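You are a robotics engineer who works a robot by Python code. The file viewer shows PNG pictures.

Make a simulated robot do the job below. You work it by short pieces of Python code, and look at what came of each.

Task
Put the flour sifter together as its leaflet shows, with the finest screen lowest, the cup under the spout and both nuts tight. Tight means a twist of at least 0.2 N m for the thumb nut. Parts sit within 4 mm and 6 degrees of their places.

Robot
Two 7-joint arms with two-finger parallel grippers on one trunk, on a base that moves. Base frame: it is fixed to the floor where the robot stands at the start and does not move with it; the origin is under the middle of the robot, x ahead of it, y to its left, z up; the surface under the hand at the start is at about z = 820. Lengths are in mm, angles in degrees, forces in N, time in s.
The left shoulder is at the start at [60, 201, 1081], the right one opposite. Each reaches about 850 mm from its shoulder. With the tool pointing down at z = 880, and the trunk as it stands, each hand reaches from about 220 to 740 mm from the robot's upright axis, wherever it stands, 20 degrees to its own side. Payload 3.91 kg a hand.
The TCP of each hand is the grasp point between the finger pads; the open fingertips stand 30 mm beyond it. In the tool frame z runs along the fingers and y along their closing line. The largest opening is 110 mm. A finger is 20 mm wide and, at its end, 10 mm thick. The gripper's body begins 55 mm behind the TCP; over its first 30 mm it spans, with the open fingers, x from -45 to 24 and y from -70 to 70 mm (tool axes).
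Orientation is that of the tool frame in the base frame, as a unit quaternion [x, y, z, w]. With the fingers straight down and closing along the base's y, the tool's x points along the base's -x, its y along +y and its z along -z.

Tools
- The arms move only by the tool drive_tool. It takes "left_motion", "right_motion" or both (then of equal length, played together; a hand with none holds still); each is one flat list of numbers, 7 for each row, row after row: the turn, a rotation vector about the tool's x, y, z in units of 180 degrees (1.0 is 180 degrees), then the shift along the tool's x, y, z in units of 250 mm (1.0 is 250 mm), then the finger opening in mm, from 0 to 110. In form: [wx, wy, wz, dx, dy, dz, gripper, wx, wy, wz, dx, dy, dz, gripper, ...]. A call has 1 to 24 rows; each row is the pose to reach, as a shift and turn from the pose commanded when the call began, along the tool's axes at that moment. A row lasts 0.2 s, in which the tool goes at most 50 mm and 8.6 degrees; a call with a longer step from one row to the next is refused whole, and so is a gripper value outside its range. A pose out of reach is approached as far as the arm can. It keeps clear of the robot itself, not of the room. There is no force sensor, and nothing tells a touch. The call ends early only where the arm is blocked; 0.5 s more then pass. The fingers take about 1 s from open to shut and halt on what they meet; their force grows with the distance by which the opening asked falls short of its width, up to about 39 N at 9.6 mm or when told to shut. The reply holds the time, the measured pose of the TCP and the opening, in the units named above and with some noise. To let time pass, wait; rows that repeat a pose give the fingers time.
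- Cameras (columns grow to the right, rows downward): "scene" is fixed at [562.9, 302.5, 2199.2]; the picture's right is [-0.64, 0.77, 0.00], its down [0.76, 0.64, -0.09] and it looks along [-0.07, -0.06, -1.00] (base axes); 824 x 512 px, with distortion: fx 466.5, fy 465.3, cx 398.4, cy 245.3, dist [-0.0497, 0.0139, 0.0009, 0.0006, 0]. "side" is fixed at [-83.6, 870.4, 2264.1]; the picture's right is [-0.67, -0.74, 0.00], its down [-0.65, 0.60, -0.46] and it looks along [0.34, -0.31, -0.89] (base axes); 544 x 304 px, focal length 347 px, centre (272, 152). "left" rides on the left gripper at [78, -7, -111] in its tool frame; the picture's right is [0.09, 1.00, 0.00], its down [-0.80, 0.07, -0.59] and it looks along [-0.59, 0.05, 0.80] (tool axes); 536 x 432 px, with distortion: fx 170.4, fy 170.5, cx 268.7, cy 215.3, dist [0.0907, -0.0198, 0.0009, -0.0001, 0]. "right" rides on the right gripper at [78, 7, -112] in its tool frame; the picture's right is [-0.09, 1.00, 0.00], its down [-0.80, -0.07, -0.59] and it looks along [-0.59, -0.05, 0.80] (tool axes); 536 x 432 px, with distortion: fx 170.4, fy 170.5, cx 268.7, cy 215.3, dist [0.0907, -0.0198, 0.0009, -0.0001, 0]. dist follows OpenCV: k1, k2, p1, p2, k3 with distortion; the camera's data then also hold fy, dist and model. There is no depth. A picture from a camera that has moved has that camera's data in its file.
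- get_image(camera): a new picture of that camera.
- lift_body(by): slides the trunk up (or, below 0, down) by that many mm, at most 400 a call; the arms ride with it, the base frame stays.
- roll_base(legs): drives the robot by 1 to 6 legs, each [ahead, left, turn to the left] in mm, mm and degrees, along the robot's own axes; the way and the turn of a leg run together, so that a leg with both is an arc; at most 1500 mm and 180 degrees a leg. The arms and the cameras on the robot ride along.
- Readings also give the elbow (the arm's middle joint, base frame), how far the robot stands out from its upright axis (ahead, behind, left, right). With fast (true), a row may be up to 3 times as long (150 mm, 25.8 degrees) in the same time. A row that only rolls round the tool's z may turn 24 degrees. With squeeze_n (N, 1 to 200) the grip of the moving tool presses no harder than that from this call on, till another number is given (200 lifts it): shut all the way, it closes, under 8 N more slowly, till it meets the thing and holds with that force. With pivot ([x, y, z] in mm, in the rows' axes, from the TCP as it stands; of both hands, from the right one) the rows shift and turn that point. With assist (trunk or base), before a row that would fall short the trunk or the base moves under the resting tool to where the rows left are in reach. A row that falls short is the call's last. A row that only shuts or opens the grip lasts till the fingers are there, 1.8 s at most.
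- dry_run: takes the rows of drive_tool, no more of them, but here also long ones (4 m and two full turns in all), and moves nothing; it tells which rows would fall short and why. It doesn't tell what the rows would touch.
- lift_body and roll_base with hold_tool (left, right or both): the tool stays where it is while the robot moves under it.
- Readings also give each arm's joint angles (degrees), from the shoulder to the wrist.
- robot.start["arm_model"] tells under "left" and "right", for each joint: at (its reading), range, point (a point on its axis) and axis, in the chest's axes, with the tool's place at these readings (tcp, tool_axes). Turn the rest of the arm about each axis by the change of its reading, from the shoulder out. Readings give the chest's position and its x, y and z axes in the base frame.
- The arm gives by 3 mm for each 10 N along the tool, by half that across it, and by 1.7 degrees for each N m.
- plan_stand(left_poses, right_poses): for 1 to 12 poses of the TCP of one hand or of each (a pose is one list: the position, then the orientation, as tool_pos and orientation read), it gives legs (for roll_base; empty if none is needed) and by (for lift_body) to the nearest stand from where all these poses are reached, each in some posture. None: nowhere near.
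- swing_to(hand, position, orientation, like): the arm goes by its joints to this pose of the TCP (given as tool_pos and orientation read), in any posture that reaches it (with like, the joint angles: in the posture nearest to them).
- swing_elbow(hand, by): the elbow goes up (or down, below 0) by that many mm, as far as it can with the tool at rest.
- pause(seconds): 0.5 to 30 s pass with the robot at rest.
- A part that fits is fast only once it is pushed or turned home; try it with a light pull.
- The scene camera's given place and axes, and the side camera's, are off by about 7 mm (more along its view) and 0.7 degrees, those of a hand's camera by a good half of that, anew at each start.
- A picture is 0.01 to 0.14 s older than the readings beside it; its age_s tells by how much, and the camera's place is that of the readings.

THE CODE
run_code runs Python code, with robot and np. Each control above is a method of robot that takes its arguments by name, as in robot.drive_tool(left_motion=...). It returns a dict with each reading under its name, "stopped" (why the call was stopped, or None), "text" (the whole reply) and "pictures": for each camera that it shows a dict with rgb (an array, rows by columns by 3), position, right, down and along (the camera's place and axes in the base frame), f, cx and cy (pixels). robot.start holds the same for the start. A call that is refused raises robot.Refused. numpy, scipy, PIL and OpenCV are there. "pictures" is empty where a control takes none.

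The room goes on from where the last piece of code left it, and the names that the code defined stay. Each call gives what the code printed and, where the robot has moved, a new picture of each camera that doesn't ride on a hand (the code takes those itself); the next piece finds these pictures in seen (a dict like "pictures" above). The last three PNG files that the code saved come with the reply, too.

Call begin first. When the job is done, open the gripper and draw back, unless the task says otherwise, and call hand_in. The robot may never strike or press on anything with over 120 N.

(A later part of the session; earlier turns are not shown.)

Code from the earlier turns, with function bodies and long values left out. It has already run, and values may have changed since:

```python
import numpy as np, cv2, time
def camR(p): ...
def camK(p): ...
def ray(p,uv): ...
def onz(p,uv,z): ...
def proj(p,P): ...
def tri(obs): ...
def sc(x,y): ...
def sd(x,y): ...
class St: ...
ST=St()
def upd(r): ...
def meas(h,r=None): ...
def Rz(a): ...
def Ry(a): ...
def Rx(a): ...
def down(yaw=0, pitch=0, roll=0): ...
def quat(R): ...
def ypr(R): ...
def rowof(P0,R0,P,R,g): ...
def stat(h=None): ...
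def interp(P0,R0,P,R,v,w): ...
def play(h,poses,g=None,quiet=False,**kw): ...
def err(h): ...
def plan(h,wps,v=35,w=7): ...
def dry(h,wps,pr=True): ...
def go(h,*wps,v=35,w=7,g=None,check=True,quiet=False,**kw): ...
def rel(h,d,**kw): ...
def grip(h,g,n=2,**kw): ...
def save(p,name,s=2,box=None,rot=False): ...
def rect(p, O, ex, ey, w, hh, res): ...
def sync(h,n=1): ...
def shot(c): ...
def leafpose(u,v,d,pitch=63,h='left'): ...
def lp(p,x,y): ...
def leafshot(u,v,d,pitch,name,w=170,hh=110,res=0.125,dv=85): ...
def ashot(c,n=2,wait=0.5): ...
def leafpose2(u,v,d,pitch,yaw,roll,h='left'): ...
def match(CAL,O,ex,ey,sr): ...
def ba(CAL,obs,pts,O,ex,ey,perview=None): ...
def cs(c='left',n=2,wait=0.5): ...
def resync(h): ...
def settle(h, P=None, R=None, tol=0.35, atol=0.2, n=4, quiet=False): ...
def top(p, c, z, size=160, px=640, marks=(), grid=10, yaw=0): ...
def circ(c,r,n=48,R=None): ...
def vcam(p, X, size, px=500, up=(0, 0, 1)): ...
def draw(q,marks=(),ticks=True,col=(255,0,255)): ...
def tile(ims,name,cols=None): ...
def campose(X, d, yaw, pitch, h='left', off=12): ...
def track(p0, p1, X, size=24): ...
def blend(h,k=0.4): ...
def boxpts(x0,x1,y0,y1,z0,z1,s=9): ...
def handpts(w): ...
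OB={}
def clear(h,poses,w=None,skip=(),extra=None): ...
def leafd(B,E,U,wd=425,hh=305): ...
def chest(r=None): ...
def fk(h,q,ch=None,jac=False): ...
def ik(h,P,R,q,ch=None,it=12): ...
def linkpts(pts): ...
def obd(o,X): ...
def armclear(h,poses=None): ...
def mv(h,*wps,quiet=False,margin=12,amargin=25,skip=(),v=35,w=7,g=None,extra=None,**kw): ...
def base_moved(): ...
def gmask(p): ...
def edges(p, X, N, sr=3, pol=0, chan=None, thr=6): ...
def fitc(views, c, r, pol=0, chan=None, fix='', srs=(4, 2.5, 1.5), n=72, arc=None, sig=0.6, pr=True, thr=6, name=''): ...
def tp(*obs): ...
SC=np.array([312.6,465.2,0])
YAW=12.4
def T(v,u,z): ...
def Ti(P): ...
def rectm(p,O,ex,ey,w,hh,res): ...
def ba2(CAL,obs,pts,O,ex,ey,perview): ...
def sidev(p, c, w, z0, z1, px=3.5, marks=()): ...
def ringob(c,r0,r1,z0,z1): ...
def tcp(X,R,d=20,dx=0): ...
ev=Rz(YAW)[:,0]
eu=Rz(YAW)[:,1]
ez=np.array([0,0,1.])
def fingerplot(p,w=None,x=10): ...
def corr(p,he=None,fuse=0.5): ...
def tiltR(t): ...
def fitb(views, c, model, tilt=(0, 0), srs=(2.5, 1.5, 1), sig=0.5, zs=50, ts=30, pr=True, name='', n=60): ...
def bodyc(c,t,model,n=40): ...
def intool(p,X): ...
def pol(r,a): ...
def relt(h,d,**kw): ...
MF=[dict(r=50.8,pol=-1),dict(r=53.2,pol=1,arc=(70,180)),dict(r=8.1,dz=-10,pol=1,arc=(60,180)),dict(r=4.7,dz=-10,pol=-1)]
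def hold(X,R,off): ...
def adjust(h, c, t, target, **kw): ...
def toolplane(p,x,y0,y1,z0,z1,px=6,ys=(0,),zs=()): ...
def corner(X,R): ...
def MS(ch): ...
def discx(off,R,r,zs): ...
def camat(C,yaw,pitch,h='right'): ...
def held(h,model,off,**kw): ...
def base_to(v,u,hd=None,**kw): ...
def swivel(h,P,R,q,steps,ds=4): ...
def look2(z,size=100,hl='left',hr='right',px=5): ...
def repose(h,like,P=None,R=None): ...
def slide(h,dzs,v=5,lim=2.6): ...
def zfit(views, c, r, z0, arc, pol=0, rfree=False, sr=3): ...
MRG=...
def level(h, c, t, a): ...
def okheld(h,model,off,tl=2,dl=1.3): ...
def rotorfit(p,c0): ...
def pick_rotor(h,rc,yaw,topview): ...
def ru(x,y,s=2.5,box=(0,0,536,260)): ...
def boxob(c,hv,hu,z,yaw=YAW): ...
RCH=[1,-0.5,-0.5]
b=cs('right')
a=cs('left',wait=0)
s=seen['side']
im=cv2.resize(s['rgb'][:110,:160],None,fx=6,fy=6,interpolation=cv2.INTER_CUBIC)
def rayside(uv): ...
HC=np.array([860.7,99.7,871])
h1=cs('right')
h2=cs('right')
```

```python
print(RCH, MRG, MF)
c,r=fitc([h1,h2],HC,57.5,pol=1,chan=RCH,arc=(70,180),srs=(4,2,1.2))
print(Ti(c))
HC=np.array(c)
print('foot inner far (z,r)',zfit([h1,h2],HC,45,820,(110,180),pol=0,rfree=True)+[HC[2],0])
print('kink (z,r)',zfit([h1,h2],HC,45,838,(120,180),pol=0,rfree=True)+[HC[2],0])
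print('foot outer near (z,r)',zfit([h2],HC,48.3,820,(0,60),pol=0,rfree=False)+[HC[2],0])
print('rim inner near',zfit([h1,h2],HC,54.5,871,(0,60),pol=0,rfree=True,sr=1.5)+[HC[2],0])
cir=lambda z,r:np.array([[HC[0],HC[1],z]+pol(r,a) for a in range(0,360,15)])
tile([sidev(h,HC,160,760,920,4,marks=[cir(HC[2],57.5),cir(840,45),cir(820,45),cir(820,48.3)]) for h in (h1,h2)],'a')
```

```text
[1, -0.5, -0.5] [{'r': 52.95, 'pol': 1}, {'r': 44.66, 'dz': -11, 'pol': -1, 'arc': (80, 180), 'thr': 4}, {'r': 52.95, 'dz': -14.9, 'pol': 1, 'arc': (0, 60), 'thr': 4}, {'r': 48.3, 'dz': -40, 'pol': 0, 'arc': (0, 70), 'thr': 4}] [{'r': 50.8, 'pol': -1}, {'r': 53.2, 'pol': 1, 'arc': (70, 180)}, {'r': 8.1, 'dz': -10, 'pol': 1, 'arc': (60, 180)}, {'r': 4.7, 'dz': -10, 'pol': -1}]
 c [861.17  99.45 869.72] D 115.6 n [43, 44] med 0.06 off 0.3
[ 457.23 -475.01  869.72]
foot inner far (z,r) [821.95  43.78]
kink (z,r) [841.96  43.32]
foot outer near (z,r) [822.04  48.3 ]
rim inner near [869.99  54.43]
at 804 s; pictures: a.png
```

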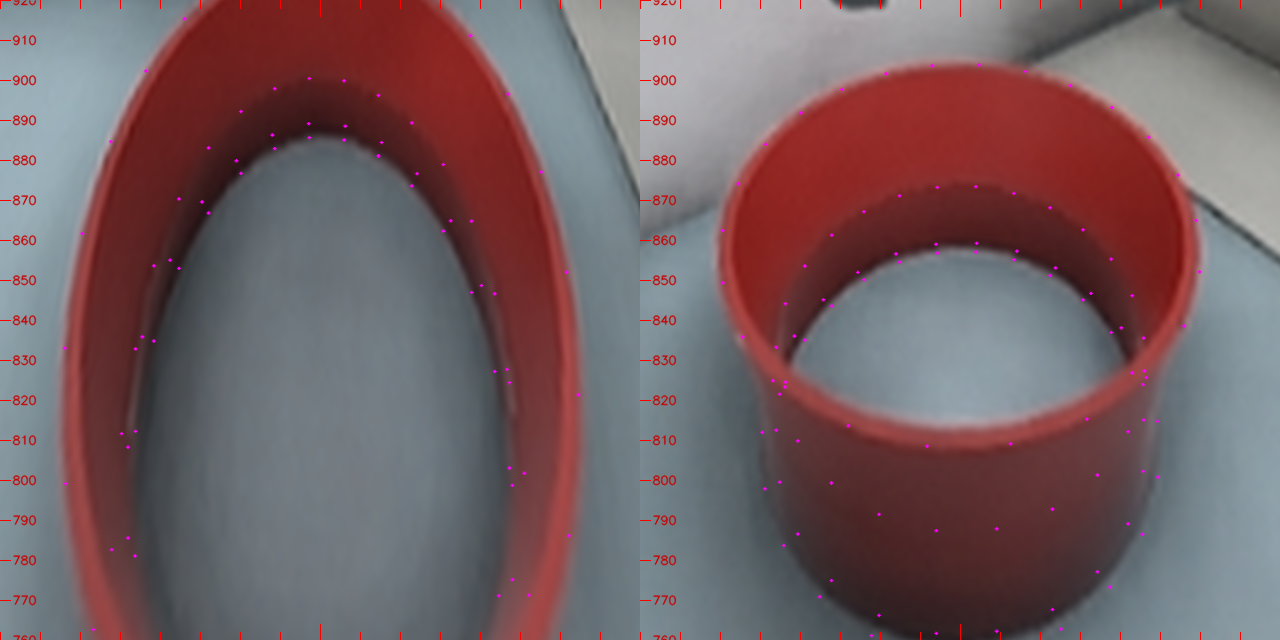

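```python
SIG=np.radians(18.3)
def hopgrip(C,al,p,depth=15):
    r=pol(1,al); f=pol(1,al+90); n=np.cos(SIG)*r-np.sin(SIG)*ez; s=-(np.sin(SIG)*r+np.cos(SIG)*ez)
    y=-n; z=np.cos(np.radians(p))*s+np.sin(np.radians(p))*f; R=np.c_[np.cross(y,z),y,z]
    X=np.array(C,float)+r*55.9+s*depth
    return X-30*z,R
def rep(h,pose,w,skip=()):
    c=clear(h,[pose],w,skip=skip); a,q=armclear(h,[pose]); print(c[:3],a[:3],np.round(q))
HC=np.array([861.17,99.45,870.0])
OB['hopper']=(HC[0],HC[1],58,872); OB['funnel']=(SC[0],SC[1],54,1010)
for al in (-135,-150,-165,180):
  for p in (15,25):
    print(al,p,end=' '); rep('right',hopgrip(HC,YAW+al,p),26,('hopper','table'))
print(ST.r['chest position'],ST.r['trunk travel left (down, up)'])
for al in (-120,-135,-150):
    print(al,clear('right',[hopgrip(T(0,0,1037),YAW+al,22)],26,skip=('funnel',))[:4])
```

```text
-135 15 [(-15.8, 'wood'), (20.9, 'wood2'), (38.7, 'leaf2')] [(66, 'wood'), (130, 'leaf2'), (133, 'wood2')] [  7.  73.  11.  47. -40.  40.  63.]
-135 25 [(-24.1, 'wood'), (17.0, 'wood2'), (41.2, 'leaf2')] [(53, 'wood'), (127, 'wood2'), (154, 'hopper')] [  1.  71.  -0.  56. -50.  29.  82.]
-150 15 [(-22.4, 'wood'), (30.4, 'wood2'), (48.5, 'wood3')] [(66, 'wood'), (141, 'wood2'), (148, 'leaf2')] [  1.  73.   3.  50. -42.  39.  85.]
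-150 25 [(-31.6, 'wood'), (32.7, 'wood2'), (45.1, 'wood3')] [(53, 'wood'), (143, 'wood2'), (154, 'hopper')] [ -7.  73.  -7.  55. -50.  35. 102.]
-165 15 [(-26.6, 'wood'), (39.4, 'wood2'), (46.0, 'wood3')] [(66, 'wood'), (155, 'wood2'), (159, 'hopper')] [ -5.  75.  -3.  48. -41.  43. 105.]
-165 25 [(-26.7, 'wood'), (43.2, 'wood3'), (48.3, 'wood2')] [(59, 'wood'), (154, 'hopper'), (161, 'lidknob')] [-11.  78. -10.  48. -47.  45. 116.]
180 15 [(-23.7, 'wood'), (46.5, 'wood3'), (61.5, 'wood2')] [(71, 'wood'), (155, 'wall'), (159, 'hopper')] [ -9.  79.  -7.  41. -39.  52. 119.]
180 25 [(-23.6, 'wood'), (45.3, 'wood3'), (53.8, 'knob')] [(75, 'wood'), (144, 'leaf'), (151, 'wall')] [-13.  85. -12.  34. -43.  59. 125.]
[64.3, 105.5, 1136.2] [-580.0, 10.0]
-120 [(18.2, 'postR'), (22.1, 'rod'), (77.1, 'postL'), (102.0, 'holder')]
-135 [(22.1, 'rod'), (33.0, 'postR'), (66.7, 'postL'), (102.0, 'holder')]
-150 [(22.1, 'rod'), (43.0, 'postR'), (57.3, 'postL'), (102.0, 'holder')]
at 804 s; pictures: none, as the robot has not moved
```

```python
def hopgrip(C,al,p,depth=15):
    r=pol(1,al); f=pol(1,al-90); n=np.cos(SIG)*r-np.sin(SIG)*ez; s=-(np.sin(SIG)*r+np.cos(SIG)*ez)
    y=n; z=np.cos(np.radians(p))*s+np.sin(np.radians(p))*f; R=np.c_[np.cross(y,z),y,z]
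    X=np.array(C,float)+r*55.9+s*depth
    return X-30*z,R
for al in (50,65,80,95):
  for p in (20,30):
    print(al,p,end=' '); rep('right',hopgrip(HC,YAW+al,p),26,('hopper','table'))
for al in (120,135,150):
    print(al,clear('right',[hopgrip(T(0,0,1037),YAW+al,25)],26,skip=('funnel',))[:4])
tile([top(seen['scene'],T(350,-450,0),850,500,600,yaw=YAW)],'a')
```

```text
50 20 [(-18.6, 'wall'), (39.5, 'leaf'), (62.8, 'knob')] [(53, 'gp1'), (97, 'gp2'), (180, 'gbase')] [-129.  -84. -147.  100. -129. -115.  -89.]
50 30 [(-4.6, 'wall'), (36.1, 'knob'), (37.6, 'leaf')] [(58, 'postR'), (67, 'funnel'), (108, 'holder')] [129. -14. 147. 116. -86.  63.   8.]
65 20 [(13.4, 'wall'), (58.6, 'leaf'), (60.2, 'wood')] [(155, 'table'), (212, 'gfun'), (222, 'gp1')] [  73.   -2.  -93.   97. -164.   81.  172.]
65 30 [(28.5, 'wall'), (42.8, 'knob'), (44.2, 'wood')] [(67, 'wood'), (82, 'leaf'), (96, 'knob')] [-16. 118.   2.   2. -50. 105.  -0.]
80 20 [(40.8, 'wood'), (49.1, 'wall'), (55.8, 'knob')] [(135, 'wood'), (155, 'wall'), (185, 'leaf2')] [-14.  96.   5.  10. -53.  70.  32.]
80 30 [(27.7, 'wood'), (42.1, 'knob'), (53.3, 'lidknob')] [(73, 'wood'), (94, 'leaf'), (117, 'knob')] [-12. 104.   4.   2. -54.  64.  27.]
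95 20 [(3.8, 'wood'), (48.2, 'knob'), (73.4, 'lidknob')] [(87, 'wood'), (121, 'leaf'), (124, 'wall')] [-10.  99.  10.   3. -52.  66.  11.]
95 30 [(-5.5, 'wood'), (41.6, 'knob'), (49.3, 'lidknob')] [(70, 'wood'), (143, 'leaf'), (150, 'knob')] [ -9.  84.   3.  38. -61.  43.  33.]
120 [(18.3, 'postL'), (22.1, 'rod'), (75.6, 'postR'), (101.5, 'holder')]
135 [(22.1, 'rod'), (33.4, 'postL'), (64.5, 'postR'), (101.5, 'holder')]
150 [(22.1, 'rod'), (43.5, 'postL'), (54.3, 'postR'), (101.5, 'holder')]
at 804 s; pictures: a.png
```

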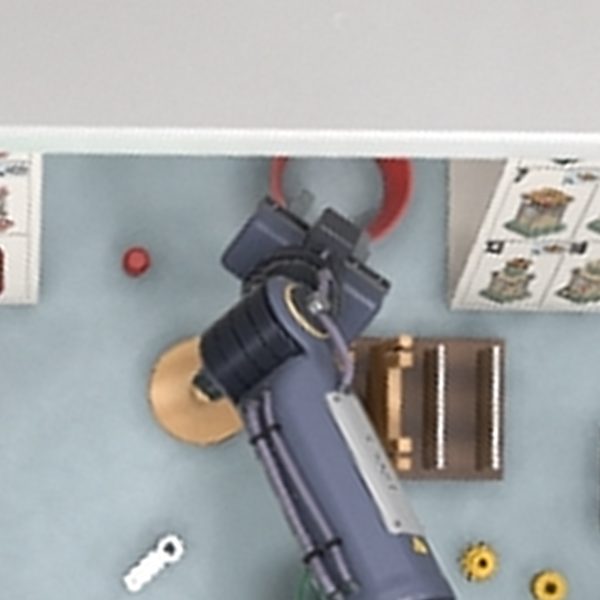

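```python
Pg,Rg=hopgrip(HC,YAW+82,24)
print(robot.plan_stand(right_poses=[list(map(float,Pg))+quat(Rg)])['text'][:400])
mv('right',(T(330,-440,1150),down(YAW-10,35)))
mv('left',(T(-30,160,1300),down(YAW,45)))
base_to(-315,-160)
upd(robot.lift_body(by=-90)); upd(robot.pause(seconds=0.5)); resync('left'); resync('right'); stat()
rep('right',(Pg,Rg),26,('hopper','table'))
```

```text
legs: [[75.0, 75.0, 0.0], [0.0, 0.0, 15.0]]
by: 0.0
right at [ 729.9  107.8 1147.8] ypr [ 2.51 35.28  0.04] dP [ 0.51  1.47 -2.2 ] dR [ 0.05 -0.27  0.14] w 41.8 q [-13, 39, 7, 75, -51, 48, 49]
left at [ 248.1  618.1 1300. ] ypr [12.21 45.03 -0.09] dP [-0.84  3.07  0.  ] dR [-0.06 -0.04 -0.25] w 110.3 q [31, -26, -15, 101, 16, 61, -57]
legs [[5.8, 137.1, 0.0]] None
base v,u [-317.71 -166.25] hd 11.7
left P [ 227.6  751.6 1299.6] ypr [12.69 44.97 -0.03] w 110.3 q [31.5, -26.7, -14.6, 101.5, 15.8, 60.7, -56.7]
right P [ 709.4  243.1 1148.8] ypr [ 2.33 34.92  0.23] w 41.8 q [-12.9, 39.3, 7.0, 74.0, -50.6, 48.5, 48.8]
elbows [-377.99   70.   1447.1 ] [ -47.94 -411.3  1399.7 ]
left P [ 228.5  750.8 1208.7] ypr [12.69 44.97 -0.03] w 110.3 q [31.6, -26.7, -14.6, 101.5, 15.9, 60.7, -56.8]
right P [ 708.8  243.3 1057.8] ypr [ 2.37 34.7   0.1 ] w 41.8 q [-12.9, 39.3, 7.0, 73.9, -50.6, 48.5, 48.7]
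[(34.2, 'wood'), (48.1, 'knob'), (60.7, 'wall')] [(97, 'wood'), (99, 'leaf'), (111, 'wall')] [ -2.  79.   5.  23. -50.  62.  20.]
at 814 s; pictures: scene, side
```

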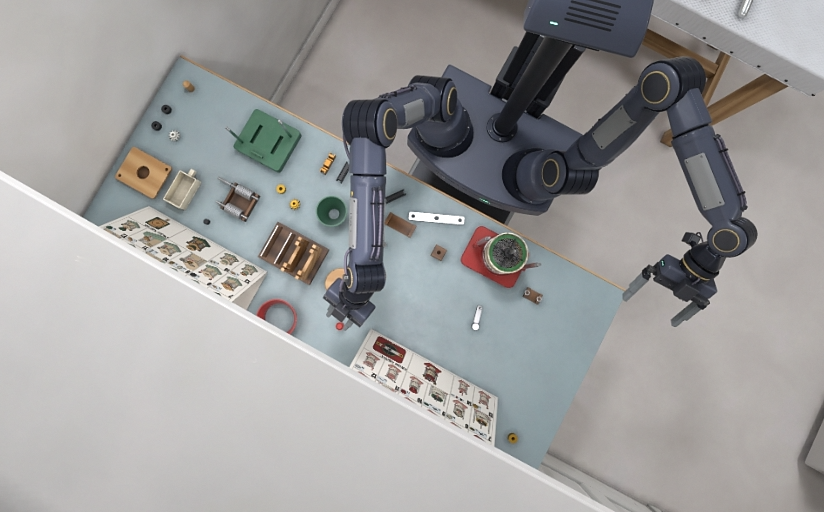

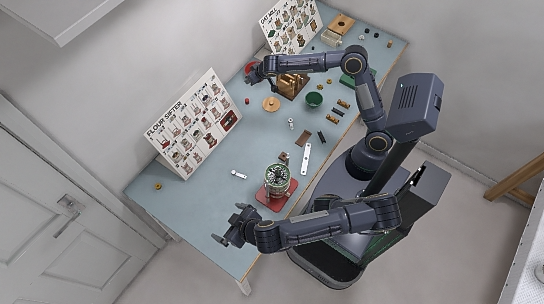

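```python
mv('right',(Pg-Rg[:,2]*70+[0,0,15],Rg),g=26)
mv('right',(Pg-Rg[:,2]*38,Rg),margin=8)
MH=[dict(r=57.8,pol=1,chan=RCH,arc=(50,180)),dict(r=44.3,dz=-49.5,pol=-1,chan=RCH,arc=(110,180)),dict(r=48.1,dz=-49.5,pol=1,chan=RCH,arc=(0,60))]
h3=cs('right'); c,t=fitb([h3],HC,MH,ts=0.1,zs=1); print(Ti(c),Ti(HC))
tile([h3['rgb'],top(h3,c,c[2],160,432,yaw=YAW,marks=[])],'a')
```

```text
right at [814.7 175.4 957.6] ypr [ 12.14  22.97 -19.82] dP [ 0.21 -0.57  0.11] dR [ 0.13 -0.24 -0.19] w 25.6 q [-6, 66, 4, 37, -50, 65, 24]
right at [829.4 168.9 914.8] ypr [ 12.63  22.91 -19.93] dP [1.23 1.08 0.06] dR [ 0.02 -0.19  0.26] w 25.6 q [-4, 72, 3, 33, -50, 62, 23]
 c [862.54  98.2  869.57] tilt [-0.01 -0.06] n 76 med 0.09
[ 458.3  -476.53  869.57] [ 457.23 -475.02  870.  ]
at 818 s; pictures: scene, side, a.png
```

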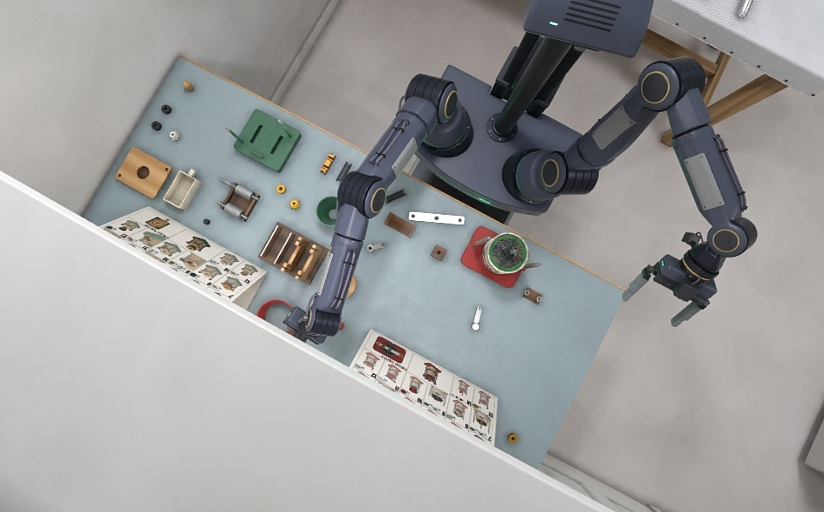

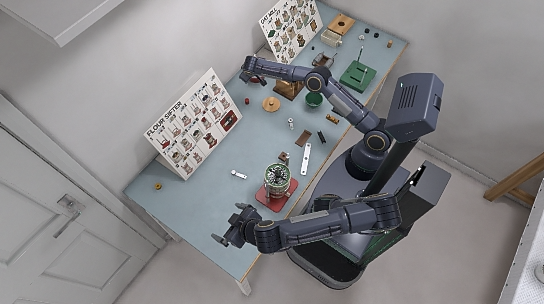

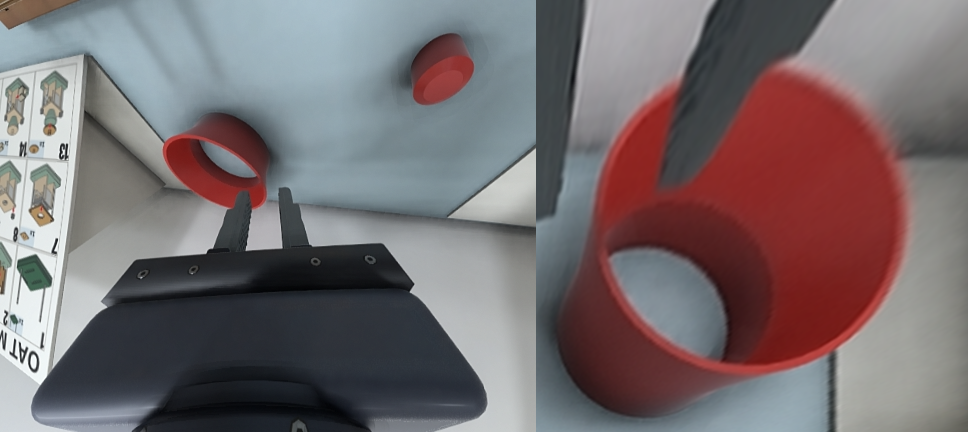

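```python
offH=Rg.T@(HC-Pg); print(offH,intool(h3,c))
relt('right',intool(h3,c)-offH,v=5)
h4=cs('right'); c,t=fitb([h4],c,MH,ts=0.1,zs=1); d=intool(h4,c)-offH; print(d)
if abs(d[1])>0.5: relt('right',[0,d[1],0],v=2)
grip('right',0,n=2)
a,c,t=held('right',MH,offH)
rel('right',[0,0,20],v=4)
a2,c,t=held('right',MH,offH)
tile([h4['rgb'],a2['rgb']],'a')
```

```text
[  1.04 -53.07  32.33] [  1.97 -54.85  71.16]
right at [844.7 156.3 882.5] ypr [ 12.61  22.8  -19.91] dP [ 0.08 -0.22  1.2 ] dR [ 0.   -0.01  0.14] w 25.6 q [-2, 77, 3, 26, -50, 61, 20]
 c [863.04  99.16 869.91] tilt [-0.04 -0.03] n 62 med 0.12
[-0.37  1.54  0.8 ]
right at [844.4 157.5 881.5] ypr [ 12.61  22.8  -19.91] dP [-0.1  -0.48  0.69] dR [ 0.   -0.01  0.14] w 25.6 q [-2, 78, 3, 25, -50, 61, 20]
right at [845.5 157.7 882.6] ypr [ 12.61  22.8  -19.91] dP [ 1.   -0.28  1.79] dR [ 0.   -0.01  0.14] w 3.2 q [-2, 78, 4, 24, -49, 62, 19]
  held: c [ 455.17 -476.67  869.78] tilt [-1.34 -1.55] in tool [  3.99 -54.16  31.36]
right at [844.6 156.8 901.4] ypr [ 12.61  22.8  -19.91] dP [ 0.1  -1.18  0.59] dR [ 0.   -0.01  0.14] w 3.2 q [-3, 76, 4, 25, -49, 63, 19]
  held: c [ 454.37 -476.49  888.8 ] tilt [-1.16 -1.51] in tool [  4.12 -53.94  31.12]
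at 824 s; pictures: scene, side, a.png
```

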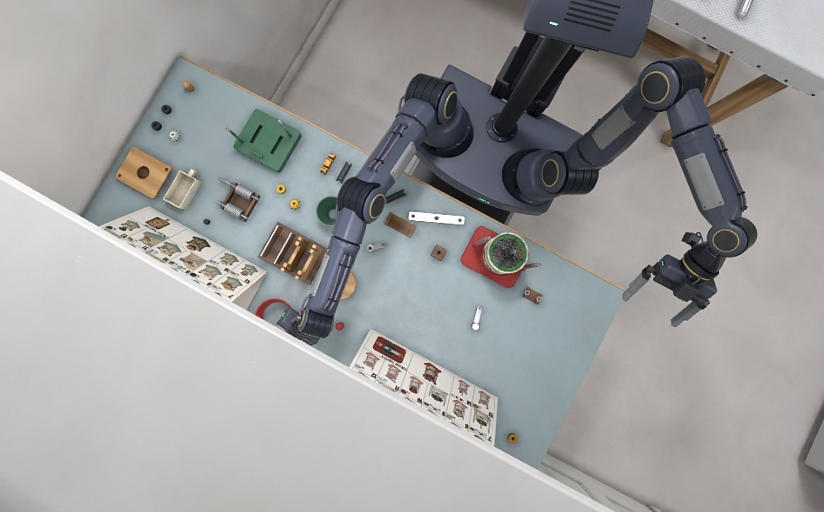

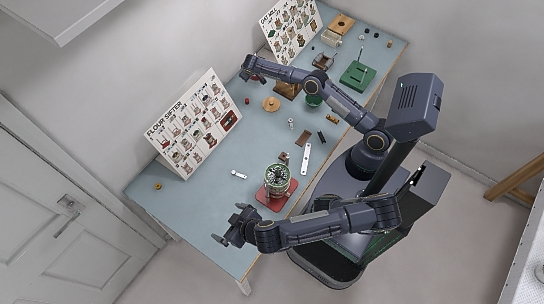

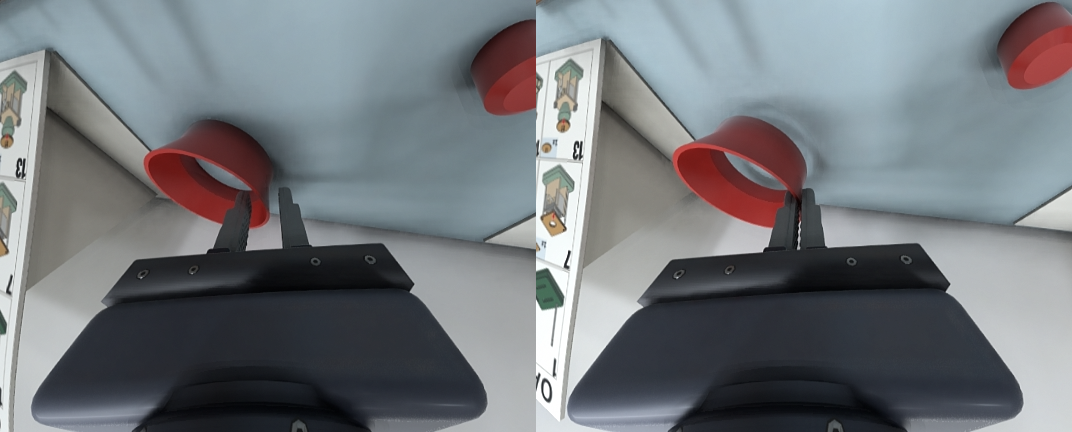

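```python
offH=intool(a2,c); Rh=level('right',c,t,a2); OB.pop('hopper',None)
hx=lambda P,R: None
go('right',hold(T(450,-470,1060),Rh,offH),v=20)
mv('right',hold(T(250,-420,1130),Rh,offH),v=25)
upd(robot.lift_body(by=90)); upd(robot.pause(seconds=0.5)); resync('left'); resync('right')
Rh2=Rz(135-82)@Rh
mv('right',hold(T(150,-330,1200),Rz(25)@Rh,offH),hold(T(110,-300,1200),Rh2,offH),v=25)
a2,c,t=held('right',MH,offH); stat()
```

```text
DRY right hand would fall short: row 3, 4 (row 3: joint 4 at its end (1 is at the shoulder); short by 11.0 mm and 0.0 degrees; the last pose is in reach with the trunk moved by 100.0 mm; with assist the robot looks for a place from which the rows are in reach)
Traceback (most recent call last):
  File "code150", line 3, in <module>
    go('right',hold(T(450,-470,1060),Rh,offH),v=20)
    ~~^^^^^^^^^^^^^^^^^^^^^^^^^^^^^^^^^^^^^^^^^^^^^
RuntimeError: dry run failed
at 824 s; pictures: scene, side
```

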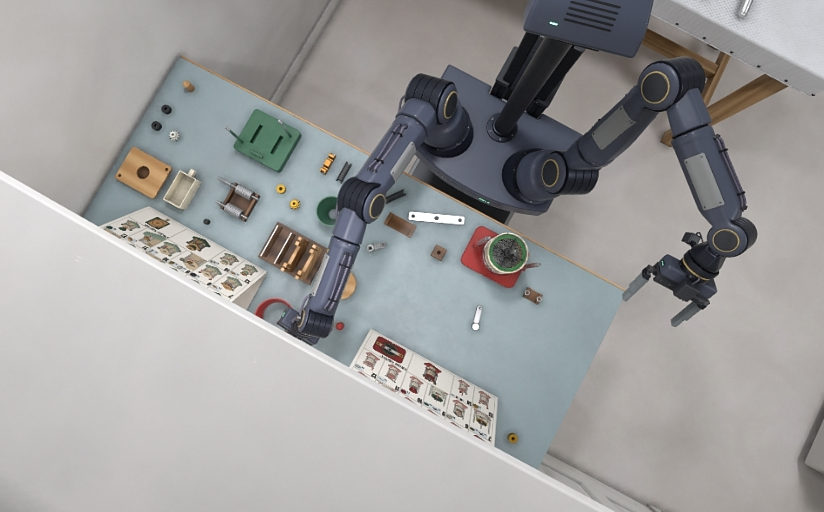

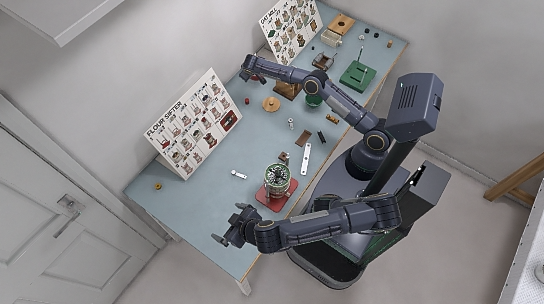

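```python
upd(robot.lift_body(by=90)); upd(robot.pause(seconds=0.5)); resync('left'); resync('right'); stat()
go('right',hold(T(425,-460,1050),Rh,offH),v=20)
mv('right',hold(T(250,-420,1130),Rh,offH),v=25)
Rh2=Rz(135-82)@Rh
mv('right',hold(T(150,-330,1200),Rz(25)@Rh,offH),hold(T(110,-300,1200),Rh2,offH),v=25)
a2,c,t=held('right',MH,offH); stat()
```

```text
left P [ 227.5  750.8 1298.1] ypr [12.69 44.97 -0.03] w 110.3 q [31.7, -26.8, -14.5, 101.5, 15.9, 60.9, -56.8]
right P [845.5 157.7 991.5] ypr [ 12.63  22.91 -19.93] w 3.2 q [-2.4, 76.4, 5.4, 24.2, -50.7, 63.7, 18.7]
right at [ 813.2  164.7 1062.5] ypr [ 11.6   21.41 -18.08] dP [ 0.2  -1.98 -0.69] dR [ 0.22  0.18 -0.33] w 3.2 q [-5, 64, 6, 36, -49, 68, 21]
right at [ 634.2  167.5 1143.2] ypr [ 11.5   21.41 -18.18] dP [ 0.71 -0.67  0.01] dR [ 0.13  0.15 -0.46] w 3.2 q [-14, 31, 5, 85, -51, 64, 42]
right at [ 428.2  221.  1214.2] ypr [ 65.02  21.5  -18.47] dP [-0.64  0.13  1.01] dR [-0.08 -0.09 -0.05] w 3.2 q [-20, -1, 17, 114, -33, 56, -1]
  held: c [ 109.56 -299.59 1200.43] tilt [ 0.22 -0.18] in tool [  4.22 -54.06  31.5 ]
left P [ 227.2  750.1 1299.3] ypr [12.7  45.08 -0.05] w 110.3 q [31.7, -26.7, -14.4, 101.5, 15.9, 60.8, -56.7]
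right P [ 428.3  221.  1214.2] ypr [ 65.02  21.5  -18.47] w 3.2 q [-20.4, -1.0, 17.2, 114.5, -32.8, 56.1, -0.9]
at 834 s; pictures: scene, side
```

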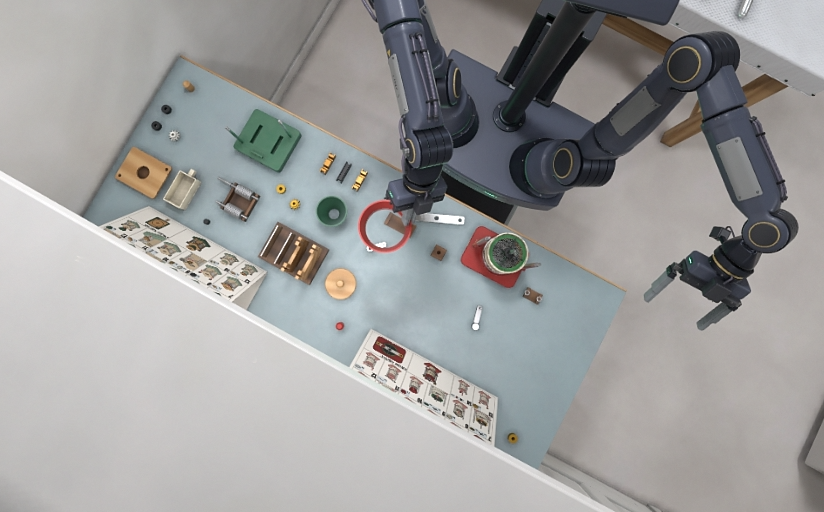

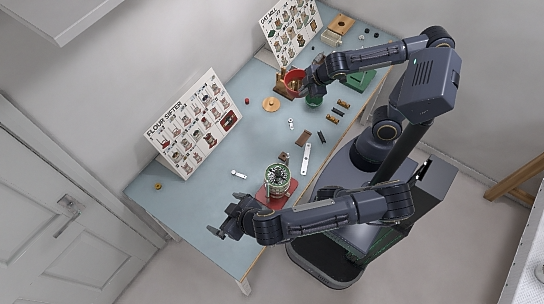

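```python
mv('left',(T(40,60,1290),down(YAW-40,45)))
base_to(-455,110)
mv('left',(T(0,300,1200),down(YAW-70,50)),camat(T(70,290,1075),YAW-100,58,'left'))
a2,c,t=held('right',MH,offH); offH=intool(a2,c); Rh3=level('right',c,t,a2)
mv('right',hold(T(0,0,1150),Rh3,offH),v=15)
a,b,ims=look2(1090,160,px=3.5); tile(ims,'a')
```

```text
left at [ 338.9  532.2 1290.7] ypr [-27.56  44.67   0.06] dP [ 0.12 -0.19  0.7 ] dR [0.19 0.28 0.09] w 110.3 q [16, -24, 8, 111, 20, 61, -58]
legs [[-140.7, 274.6, 0.0]] None
base v,u [-454.73  114.01] hd 12.0
left P [ 142.9  773.5 1290.9] ypr [-27.44  44.88   0.07] w 110.3 q [16.0, -23.6, 8.0, 111.0, 19.9, 61.3, -57.8]
right P [ 233.6  461.4 1214.5] ypr [ 65.12  21.47 -18.47] w 3.2 q [-20.4, -1.1, 17.2, 114.5, -32.8, 56.0, -1.0]
elbows [-518.13  385.86 1441.  ] [-402.17 -206.25 1455.2 ]
left at [ 331.4  629.8 1080. ] ypr [-87.42  57.84  -0.31] dP [ 0.04  1.39 -2.33] dR [ 0.15  0.17 -0.09] w 110.3 q [6, 43, 9, 86, 35, 65, -115]
  held: c [ -28.57  -22.55 1200.84] tilt [ 0.36 -0.18] in tool [  4.25 -53.94  31.25]
right at [ 257.7  488.7 1163.3] ypr [ 65.04  21.65 -18.43] dP [ 0.75 -1.66  0.08] dR [ 0.43 -0.14 -0.08] w 3.2 q [-20, 8, 16, 116, -41, 47, 7]
at 846 s; pictures: scene, side, a.png
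```

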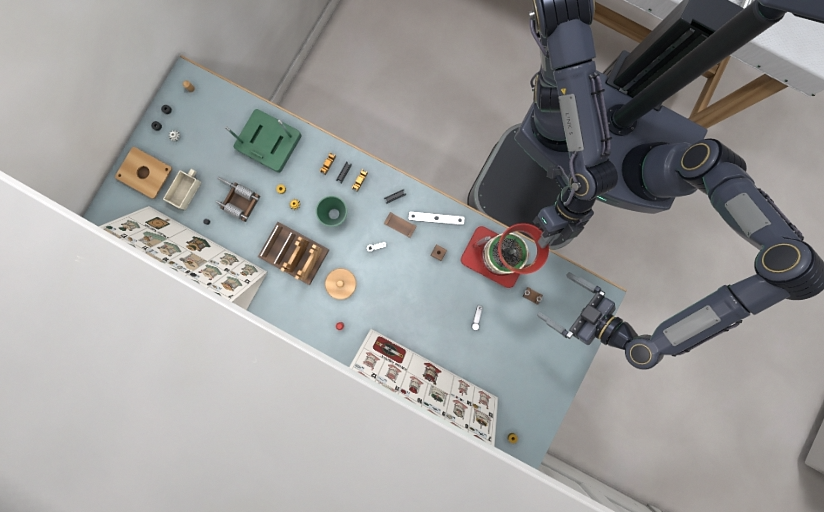

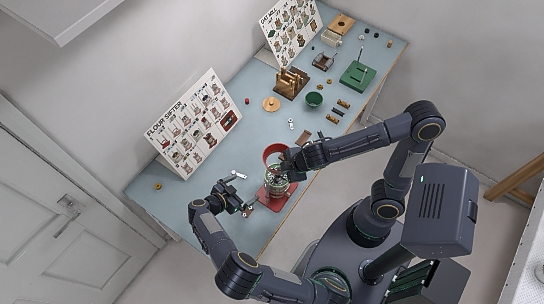

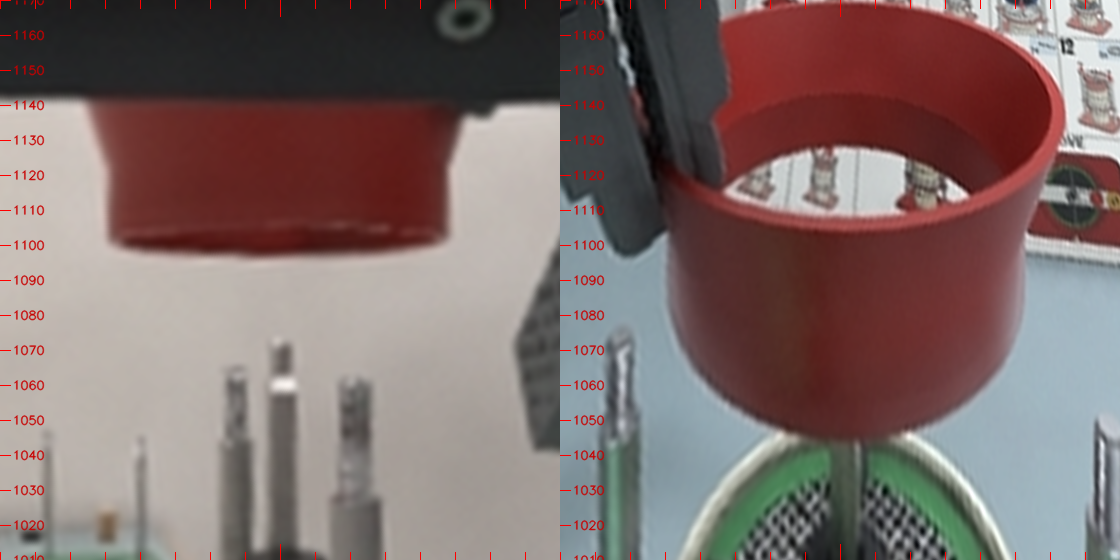

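```python
rel('right',-0.8*ev+[0,0,-50],v=12); okheld('right',MH,offH)
mv('left',camat(T(70,285,1055),YAW-100,52,'left'))
rel('right',[0,0,-25],v=6); okheld('right',MH,offH)
rel('right',[0,0,-20],v=5); okheld('right',MH,offH)
a,b,ims=look2(1010,150,px=4); tile(ims,'a')
```

```text
right at [ 255.6  491.6 1112. ] ypr [ 65.04  21.65 -18.43] dP [-0.87  2.08 -1.25] dR [ 0.26 -0.09 -0.05] w 3.2 q [-21, 13, 14, 122, -50, 39, 17]
  held: c [  -1.95    0.75 1098.89] tilt [ 0.19 -0.04] in tool [  4.31 -53.73  31.05]
left at [ 331.4  622.  1046.3] ypr [-87.85  52.19   0.03] dP [-1.04 -1.5  -1.83] dR [-0.19 -0.03 -0.23] w 110.3 q [3, 44, 7, 87, 31, 60, -114]
right at [ 255.9  490.5 1087.3] ypr [ 65.05  21.59 -18.53] dP [-0.57  0.98 -0.95] dR [ 0.16 -0.14 -0.08] w 3.2 q [-21, 16, 11, 125, -56, 35, 22]
  held: c [  -1.51    0.58 1073.51] tilt [ 0.36 -0.1 ] in tool [  4.32 -53.83  31.06]
right at [ 256.5  489.9 1067.9] ypr [ 65.19  21.7  -18.37] dP [ 0.03  0.38 -0.35] dR [ 0.32 -0.05  0.13] w 3.2 q [-22, 18, 9, 126, -61, 32, 28]
  held: c [  -1.     -0.51 1053.47] tilt [ 0.29 -0.35] in tool [  4.36 -53.87  31.28]
at 854 s; pictures: scene, side, a.png
```

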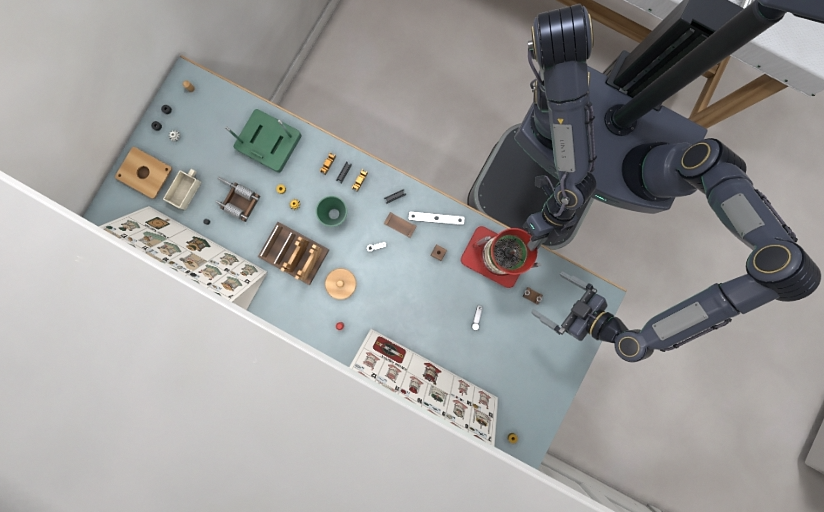

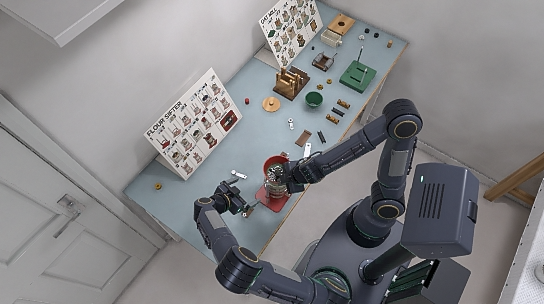

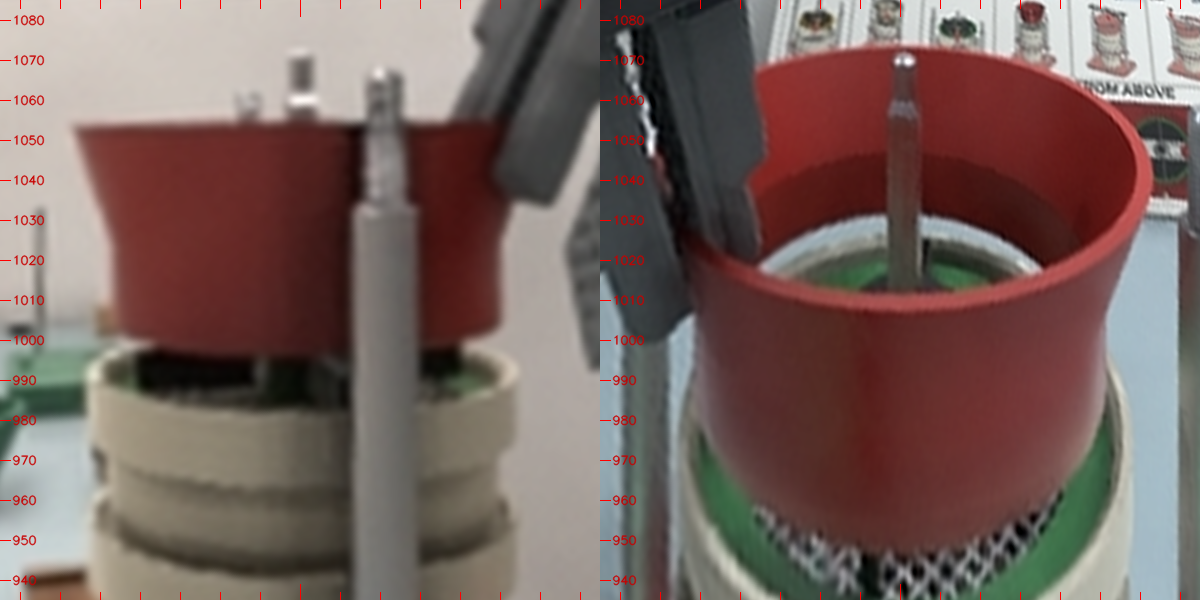

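```python
def exof(p,c=None):
    c=SC if c is None else c
    d=np.array([c[0],c[1],0])-np.array(p['position'])*[1,1,0]; d/=np.linalg.norm(d); return np.array([d[1],-d[0],0])
def shift2(a,b,ma,mb,c=None):
    A=np.array([exof(a,c)[:2],exof(b,c)[:2]]); s=np.linalg.solve(A,[ma,mb]); d=np.array([s[0],s[1],0]); print('shift v,u',d@ev,d@eu); return d
d=shift2(a,b,-1.1,1.2)
rel('right',d+[0,0,-3],v=2)
a0,b0,i0=look2(1005,130,px=4); tile(i0,'a')
```

```text
shift v,u 0.8736929452493758 -1.0716806789819215
right at [ 257.1  489.  1065.3] ypr [ 65.19  21.7  -18.37] dP [-0.45  0.33  0.05] dR [ 0.32 -0.05  0.13] w 3.2 q [-22, 18, 9, 126, -62, 32, 28]
at 855 s; pictures: scene, side, a.png
```

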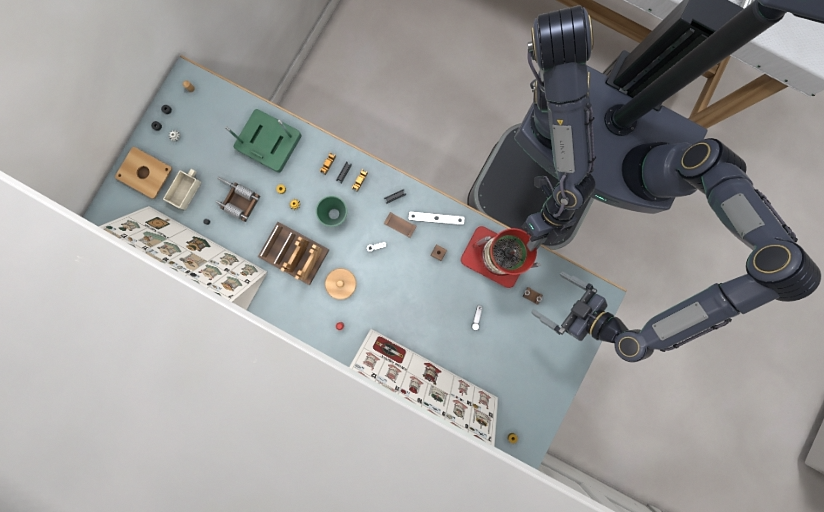

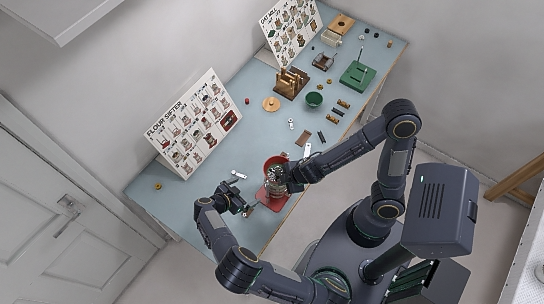

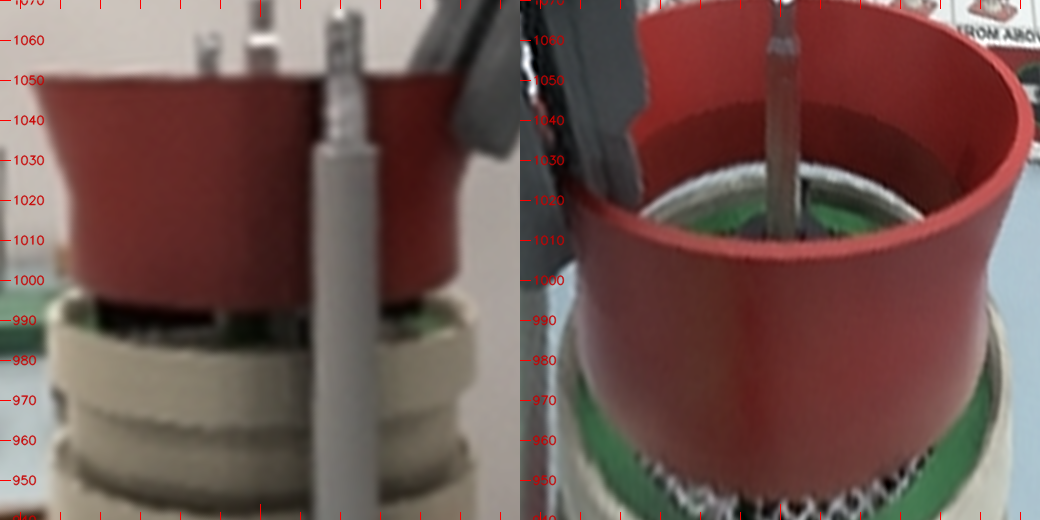

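```python
d=shift2(a0,b0,-0.35,0.5)
rel('right',d+[0,0,-4],v=2); okheld('right',MH,offH)
rel('right',[0,0,-4],v=2); okheld('right',MH,offH)
rel('right',[0,0,-4],v=2); held('right',MH,offH)
a0,b0,i0=look2(1005,130,px=4); tile(i0,'a'); print(Ti(ST.cmd['right'][0]+ST.cmd['right'][1]@offH))
```

```text
shift v,u 0.24816091697256884 -0.46508729923428194
right at [ 257.6  487.6 1061.9] ypr [ 65.19  21.7  -18.37] dP [-0.3  -0.66  0.65] dR [ 0.32 -0.05  0.13] w 3.2 q [-22, 19, 8, 127, -63, 31, 29]
  held: c [  -1.29   -2.17 1047.71] tilt [0.35 0.13] in tool [  4.37 -53.71  30.76]
right at [ 258.2  491.  1058. ] ypr [ 65.19  21.7  -18.37] dP [0.3  2.74 0.75] dR [ 0.32 -0.05  0.13] w 3.2 q [-22, 20, 8, 127, -64, 30, 31]
  held: c [   0.26   -0.08 1044.52] tilt [0.35 0.25] in tool [  4.28 -53.85  30.92]
right at [ 256.6  489.9 1053.5] ypr [ 65.19  21.7  -18.37] dP [-1.3   1.64  0.25] dR [ 0.32 -0.05  0.13] w 3.2 q [-22, 20, 7, 127, -66, 30, 32]
  held: c [  -0.34   -0.95 1039.31] tilt [0.35 0.32] in tool [  4.1  -54.34  31.45]
[   0.47   -2.24 1040.01]
at 860 s; pictures: scene, side, a.png
```

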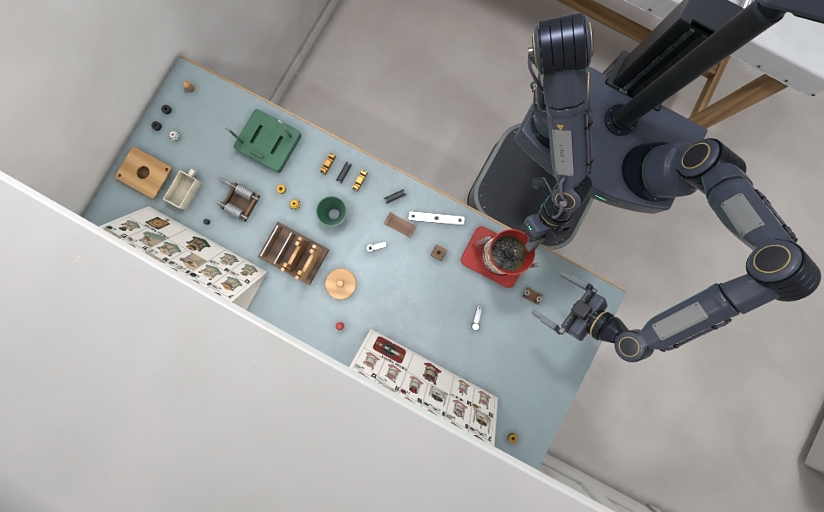

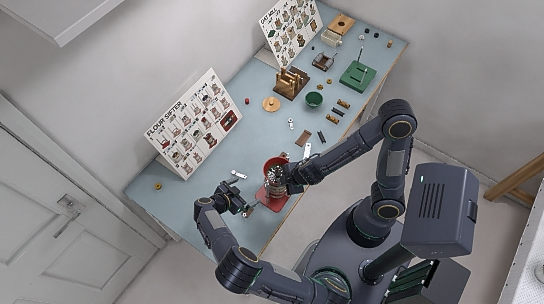

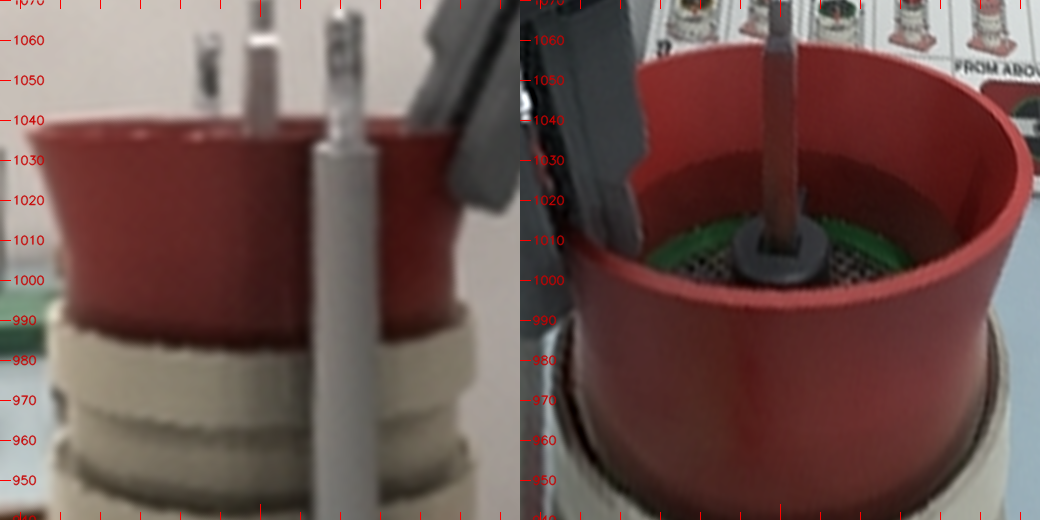

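```python
rel('right',[0,0,-1.0],v=1.5)
grip('right',16)
relt('right',[0,0,-40],v=6)
a0,b0,i0=look2(1015,130,px=4)
c,t=fitb([b0],T(0,0,1037.5),MH[:1]); print(Ti(c))
tile(i0,'a')
P,R=ST.cmd['right']; go('right',(P-R[:,2]*60+[0,0,30],R),v=25)
OB['funnel']=(SC[0],SC[1],58,1038)
```

```text
right at [ 259.1  489.6 1052.4] ypr [ 65.19  21.7  -18.37] dP [1.2  1.34 0.15] dR [ 0.32 -0.05  0.13] w 3.2 q [-22, 20, 7, 127, -66, 30, 32]
right at [ 259.1  489.8 1052.3] ypr [ 65.08  21.44 -18.31] dP [1.2  1.54 0.05] dR [0.12 0.11 0.04] w 16.3 q [-22, 20, 7, 127, -66, 30, 32]
right at [ 240.4  481.8 1087.1] ypr [ 65.08  21.44 -18.31] dP [-0.18  0.75 -0.48] dR [0.12 0.11 0.04] w 16.3 q [-22, 13, 11, 128, -56, 35, 24]
 c [ 312.41  463.17 1036.96] tilt [-0.08 -0.47] n 34 med 0.09
[  -0.63   -1.94 1036.96]
right at [ 214.6  471.  1169.6] ypr [ 65.08  21.44 -18.31] dP [-0.    0.76 -0.97] dR [0.12 0.11 0.04] w 16.3 q [-23, 0, 16, 123, -38, 49, 8]
at 865 s; pictures: scene, side, a.png
```

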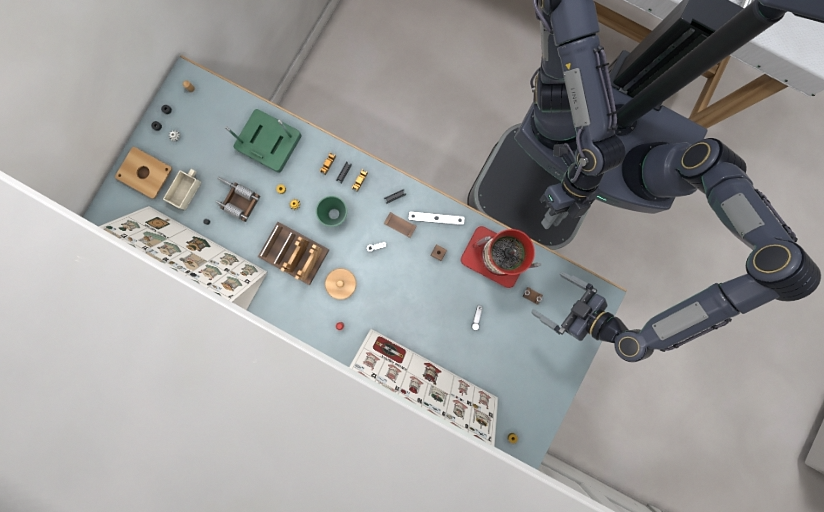

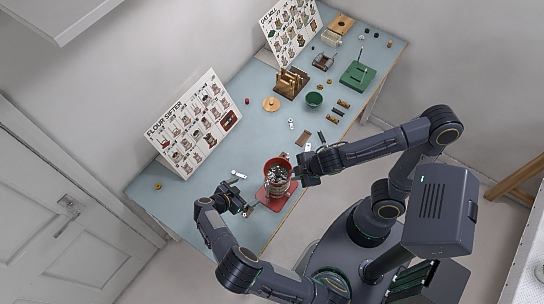

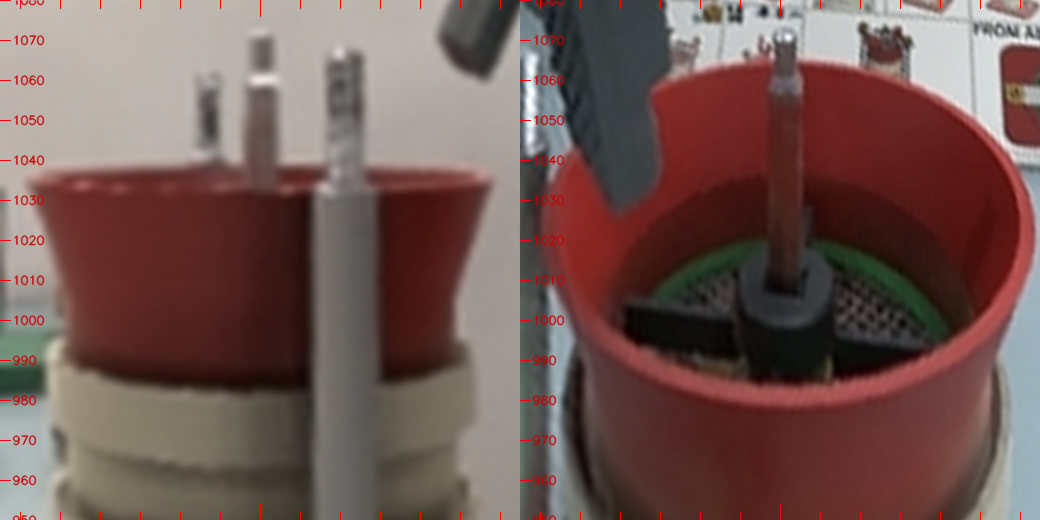

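```python
mv('right',(T(-60,-150,1150),down(YAW+10,25)),g=45)
BC=np.array([330,255,825.])
mv('right',campose(BC,200,YAW,0,'right',off=3))
b1=cs('right')
tile([b1['rgb']],'a'); tile([top(b1,BC,826,220,880,yaw=0)],'b')
```

```text
right at [ 287.5  307.  1150.3] ypr [22.62 25.17 -0.21] dP [1.29 1.18 0.3 ] dR [-0.11 -0.23  0.13] w 45.1 q [-6, -6, -5, 120, -22, 43, -2]
right at [396.2 263.7 911.6] ypr [12.63 -0.22  0.14] dP [-1.26  1.04 -1.13] dR [0.09 0.24 0.23] w 45.1 q [8, 44, -11, 92, -18, 41, -3]
at 871 s; pictures: scene, side, a.png, b.png
```

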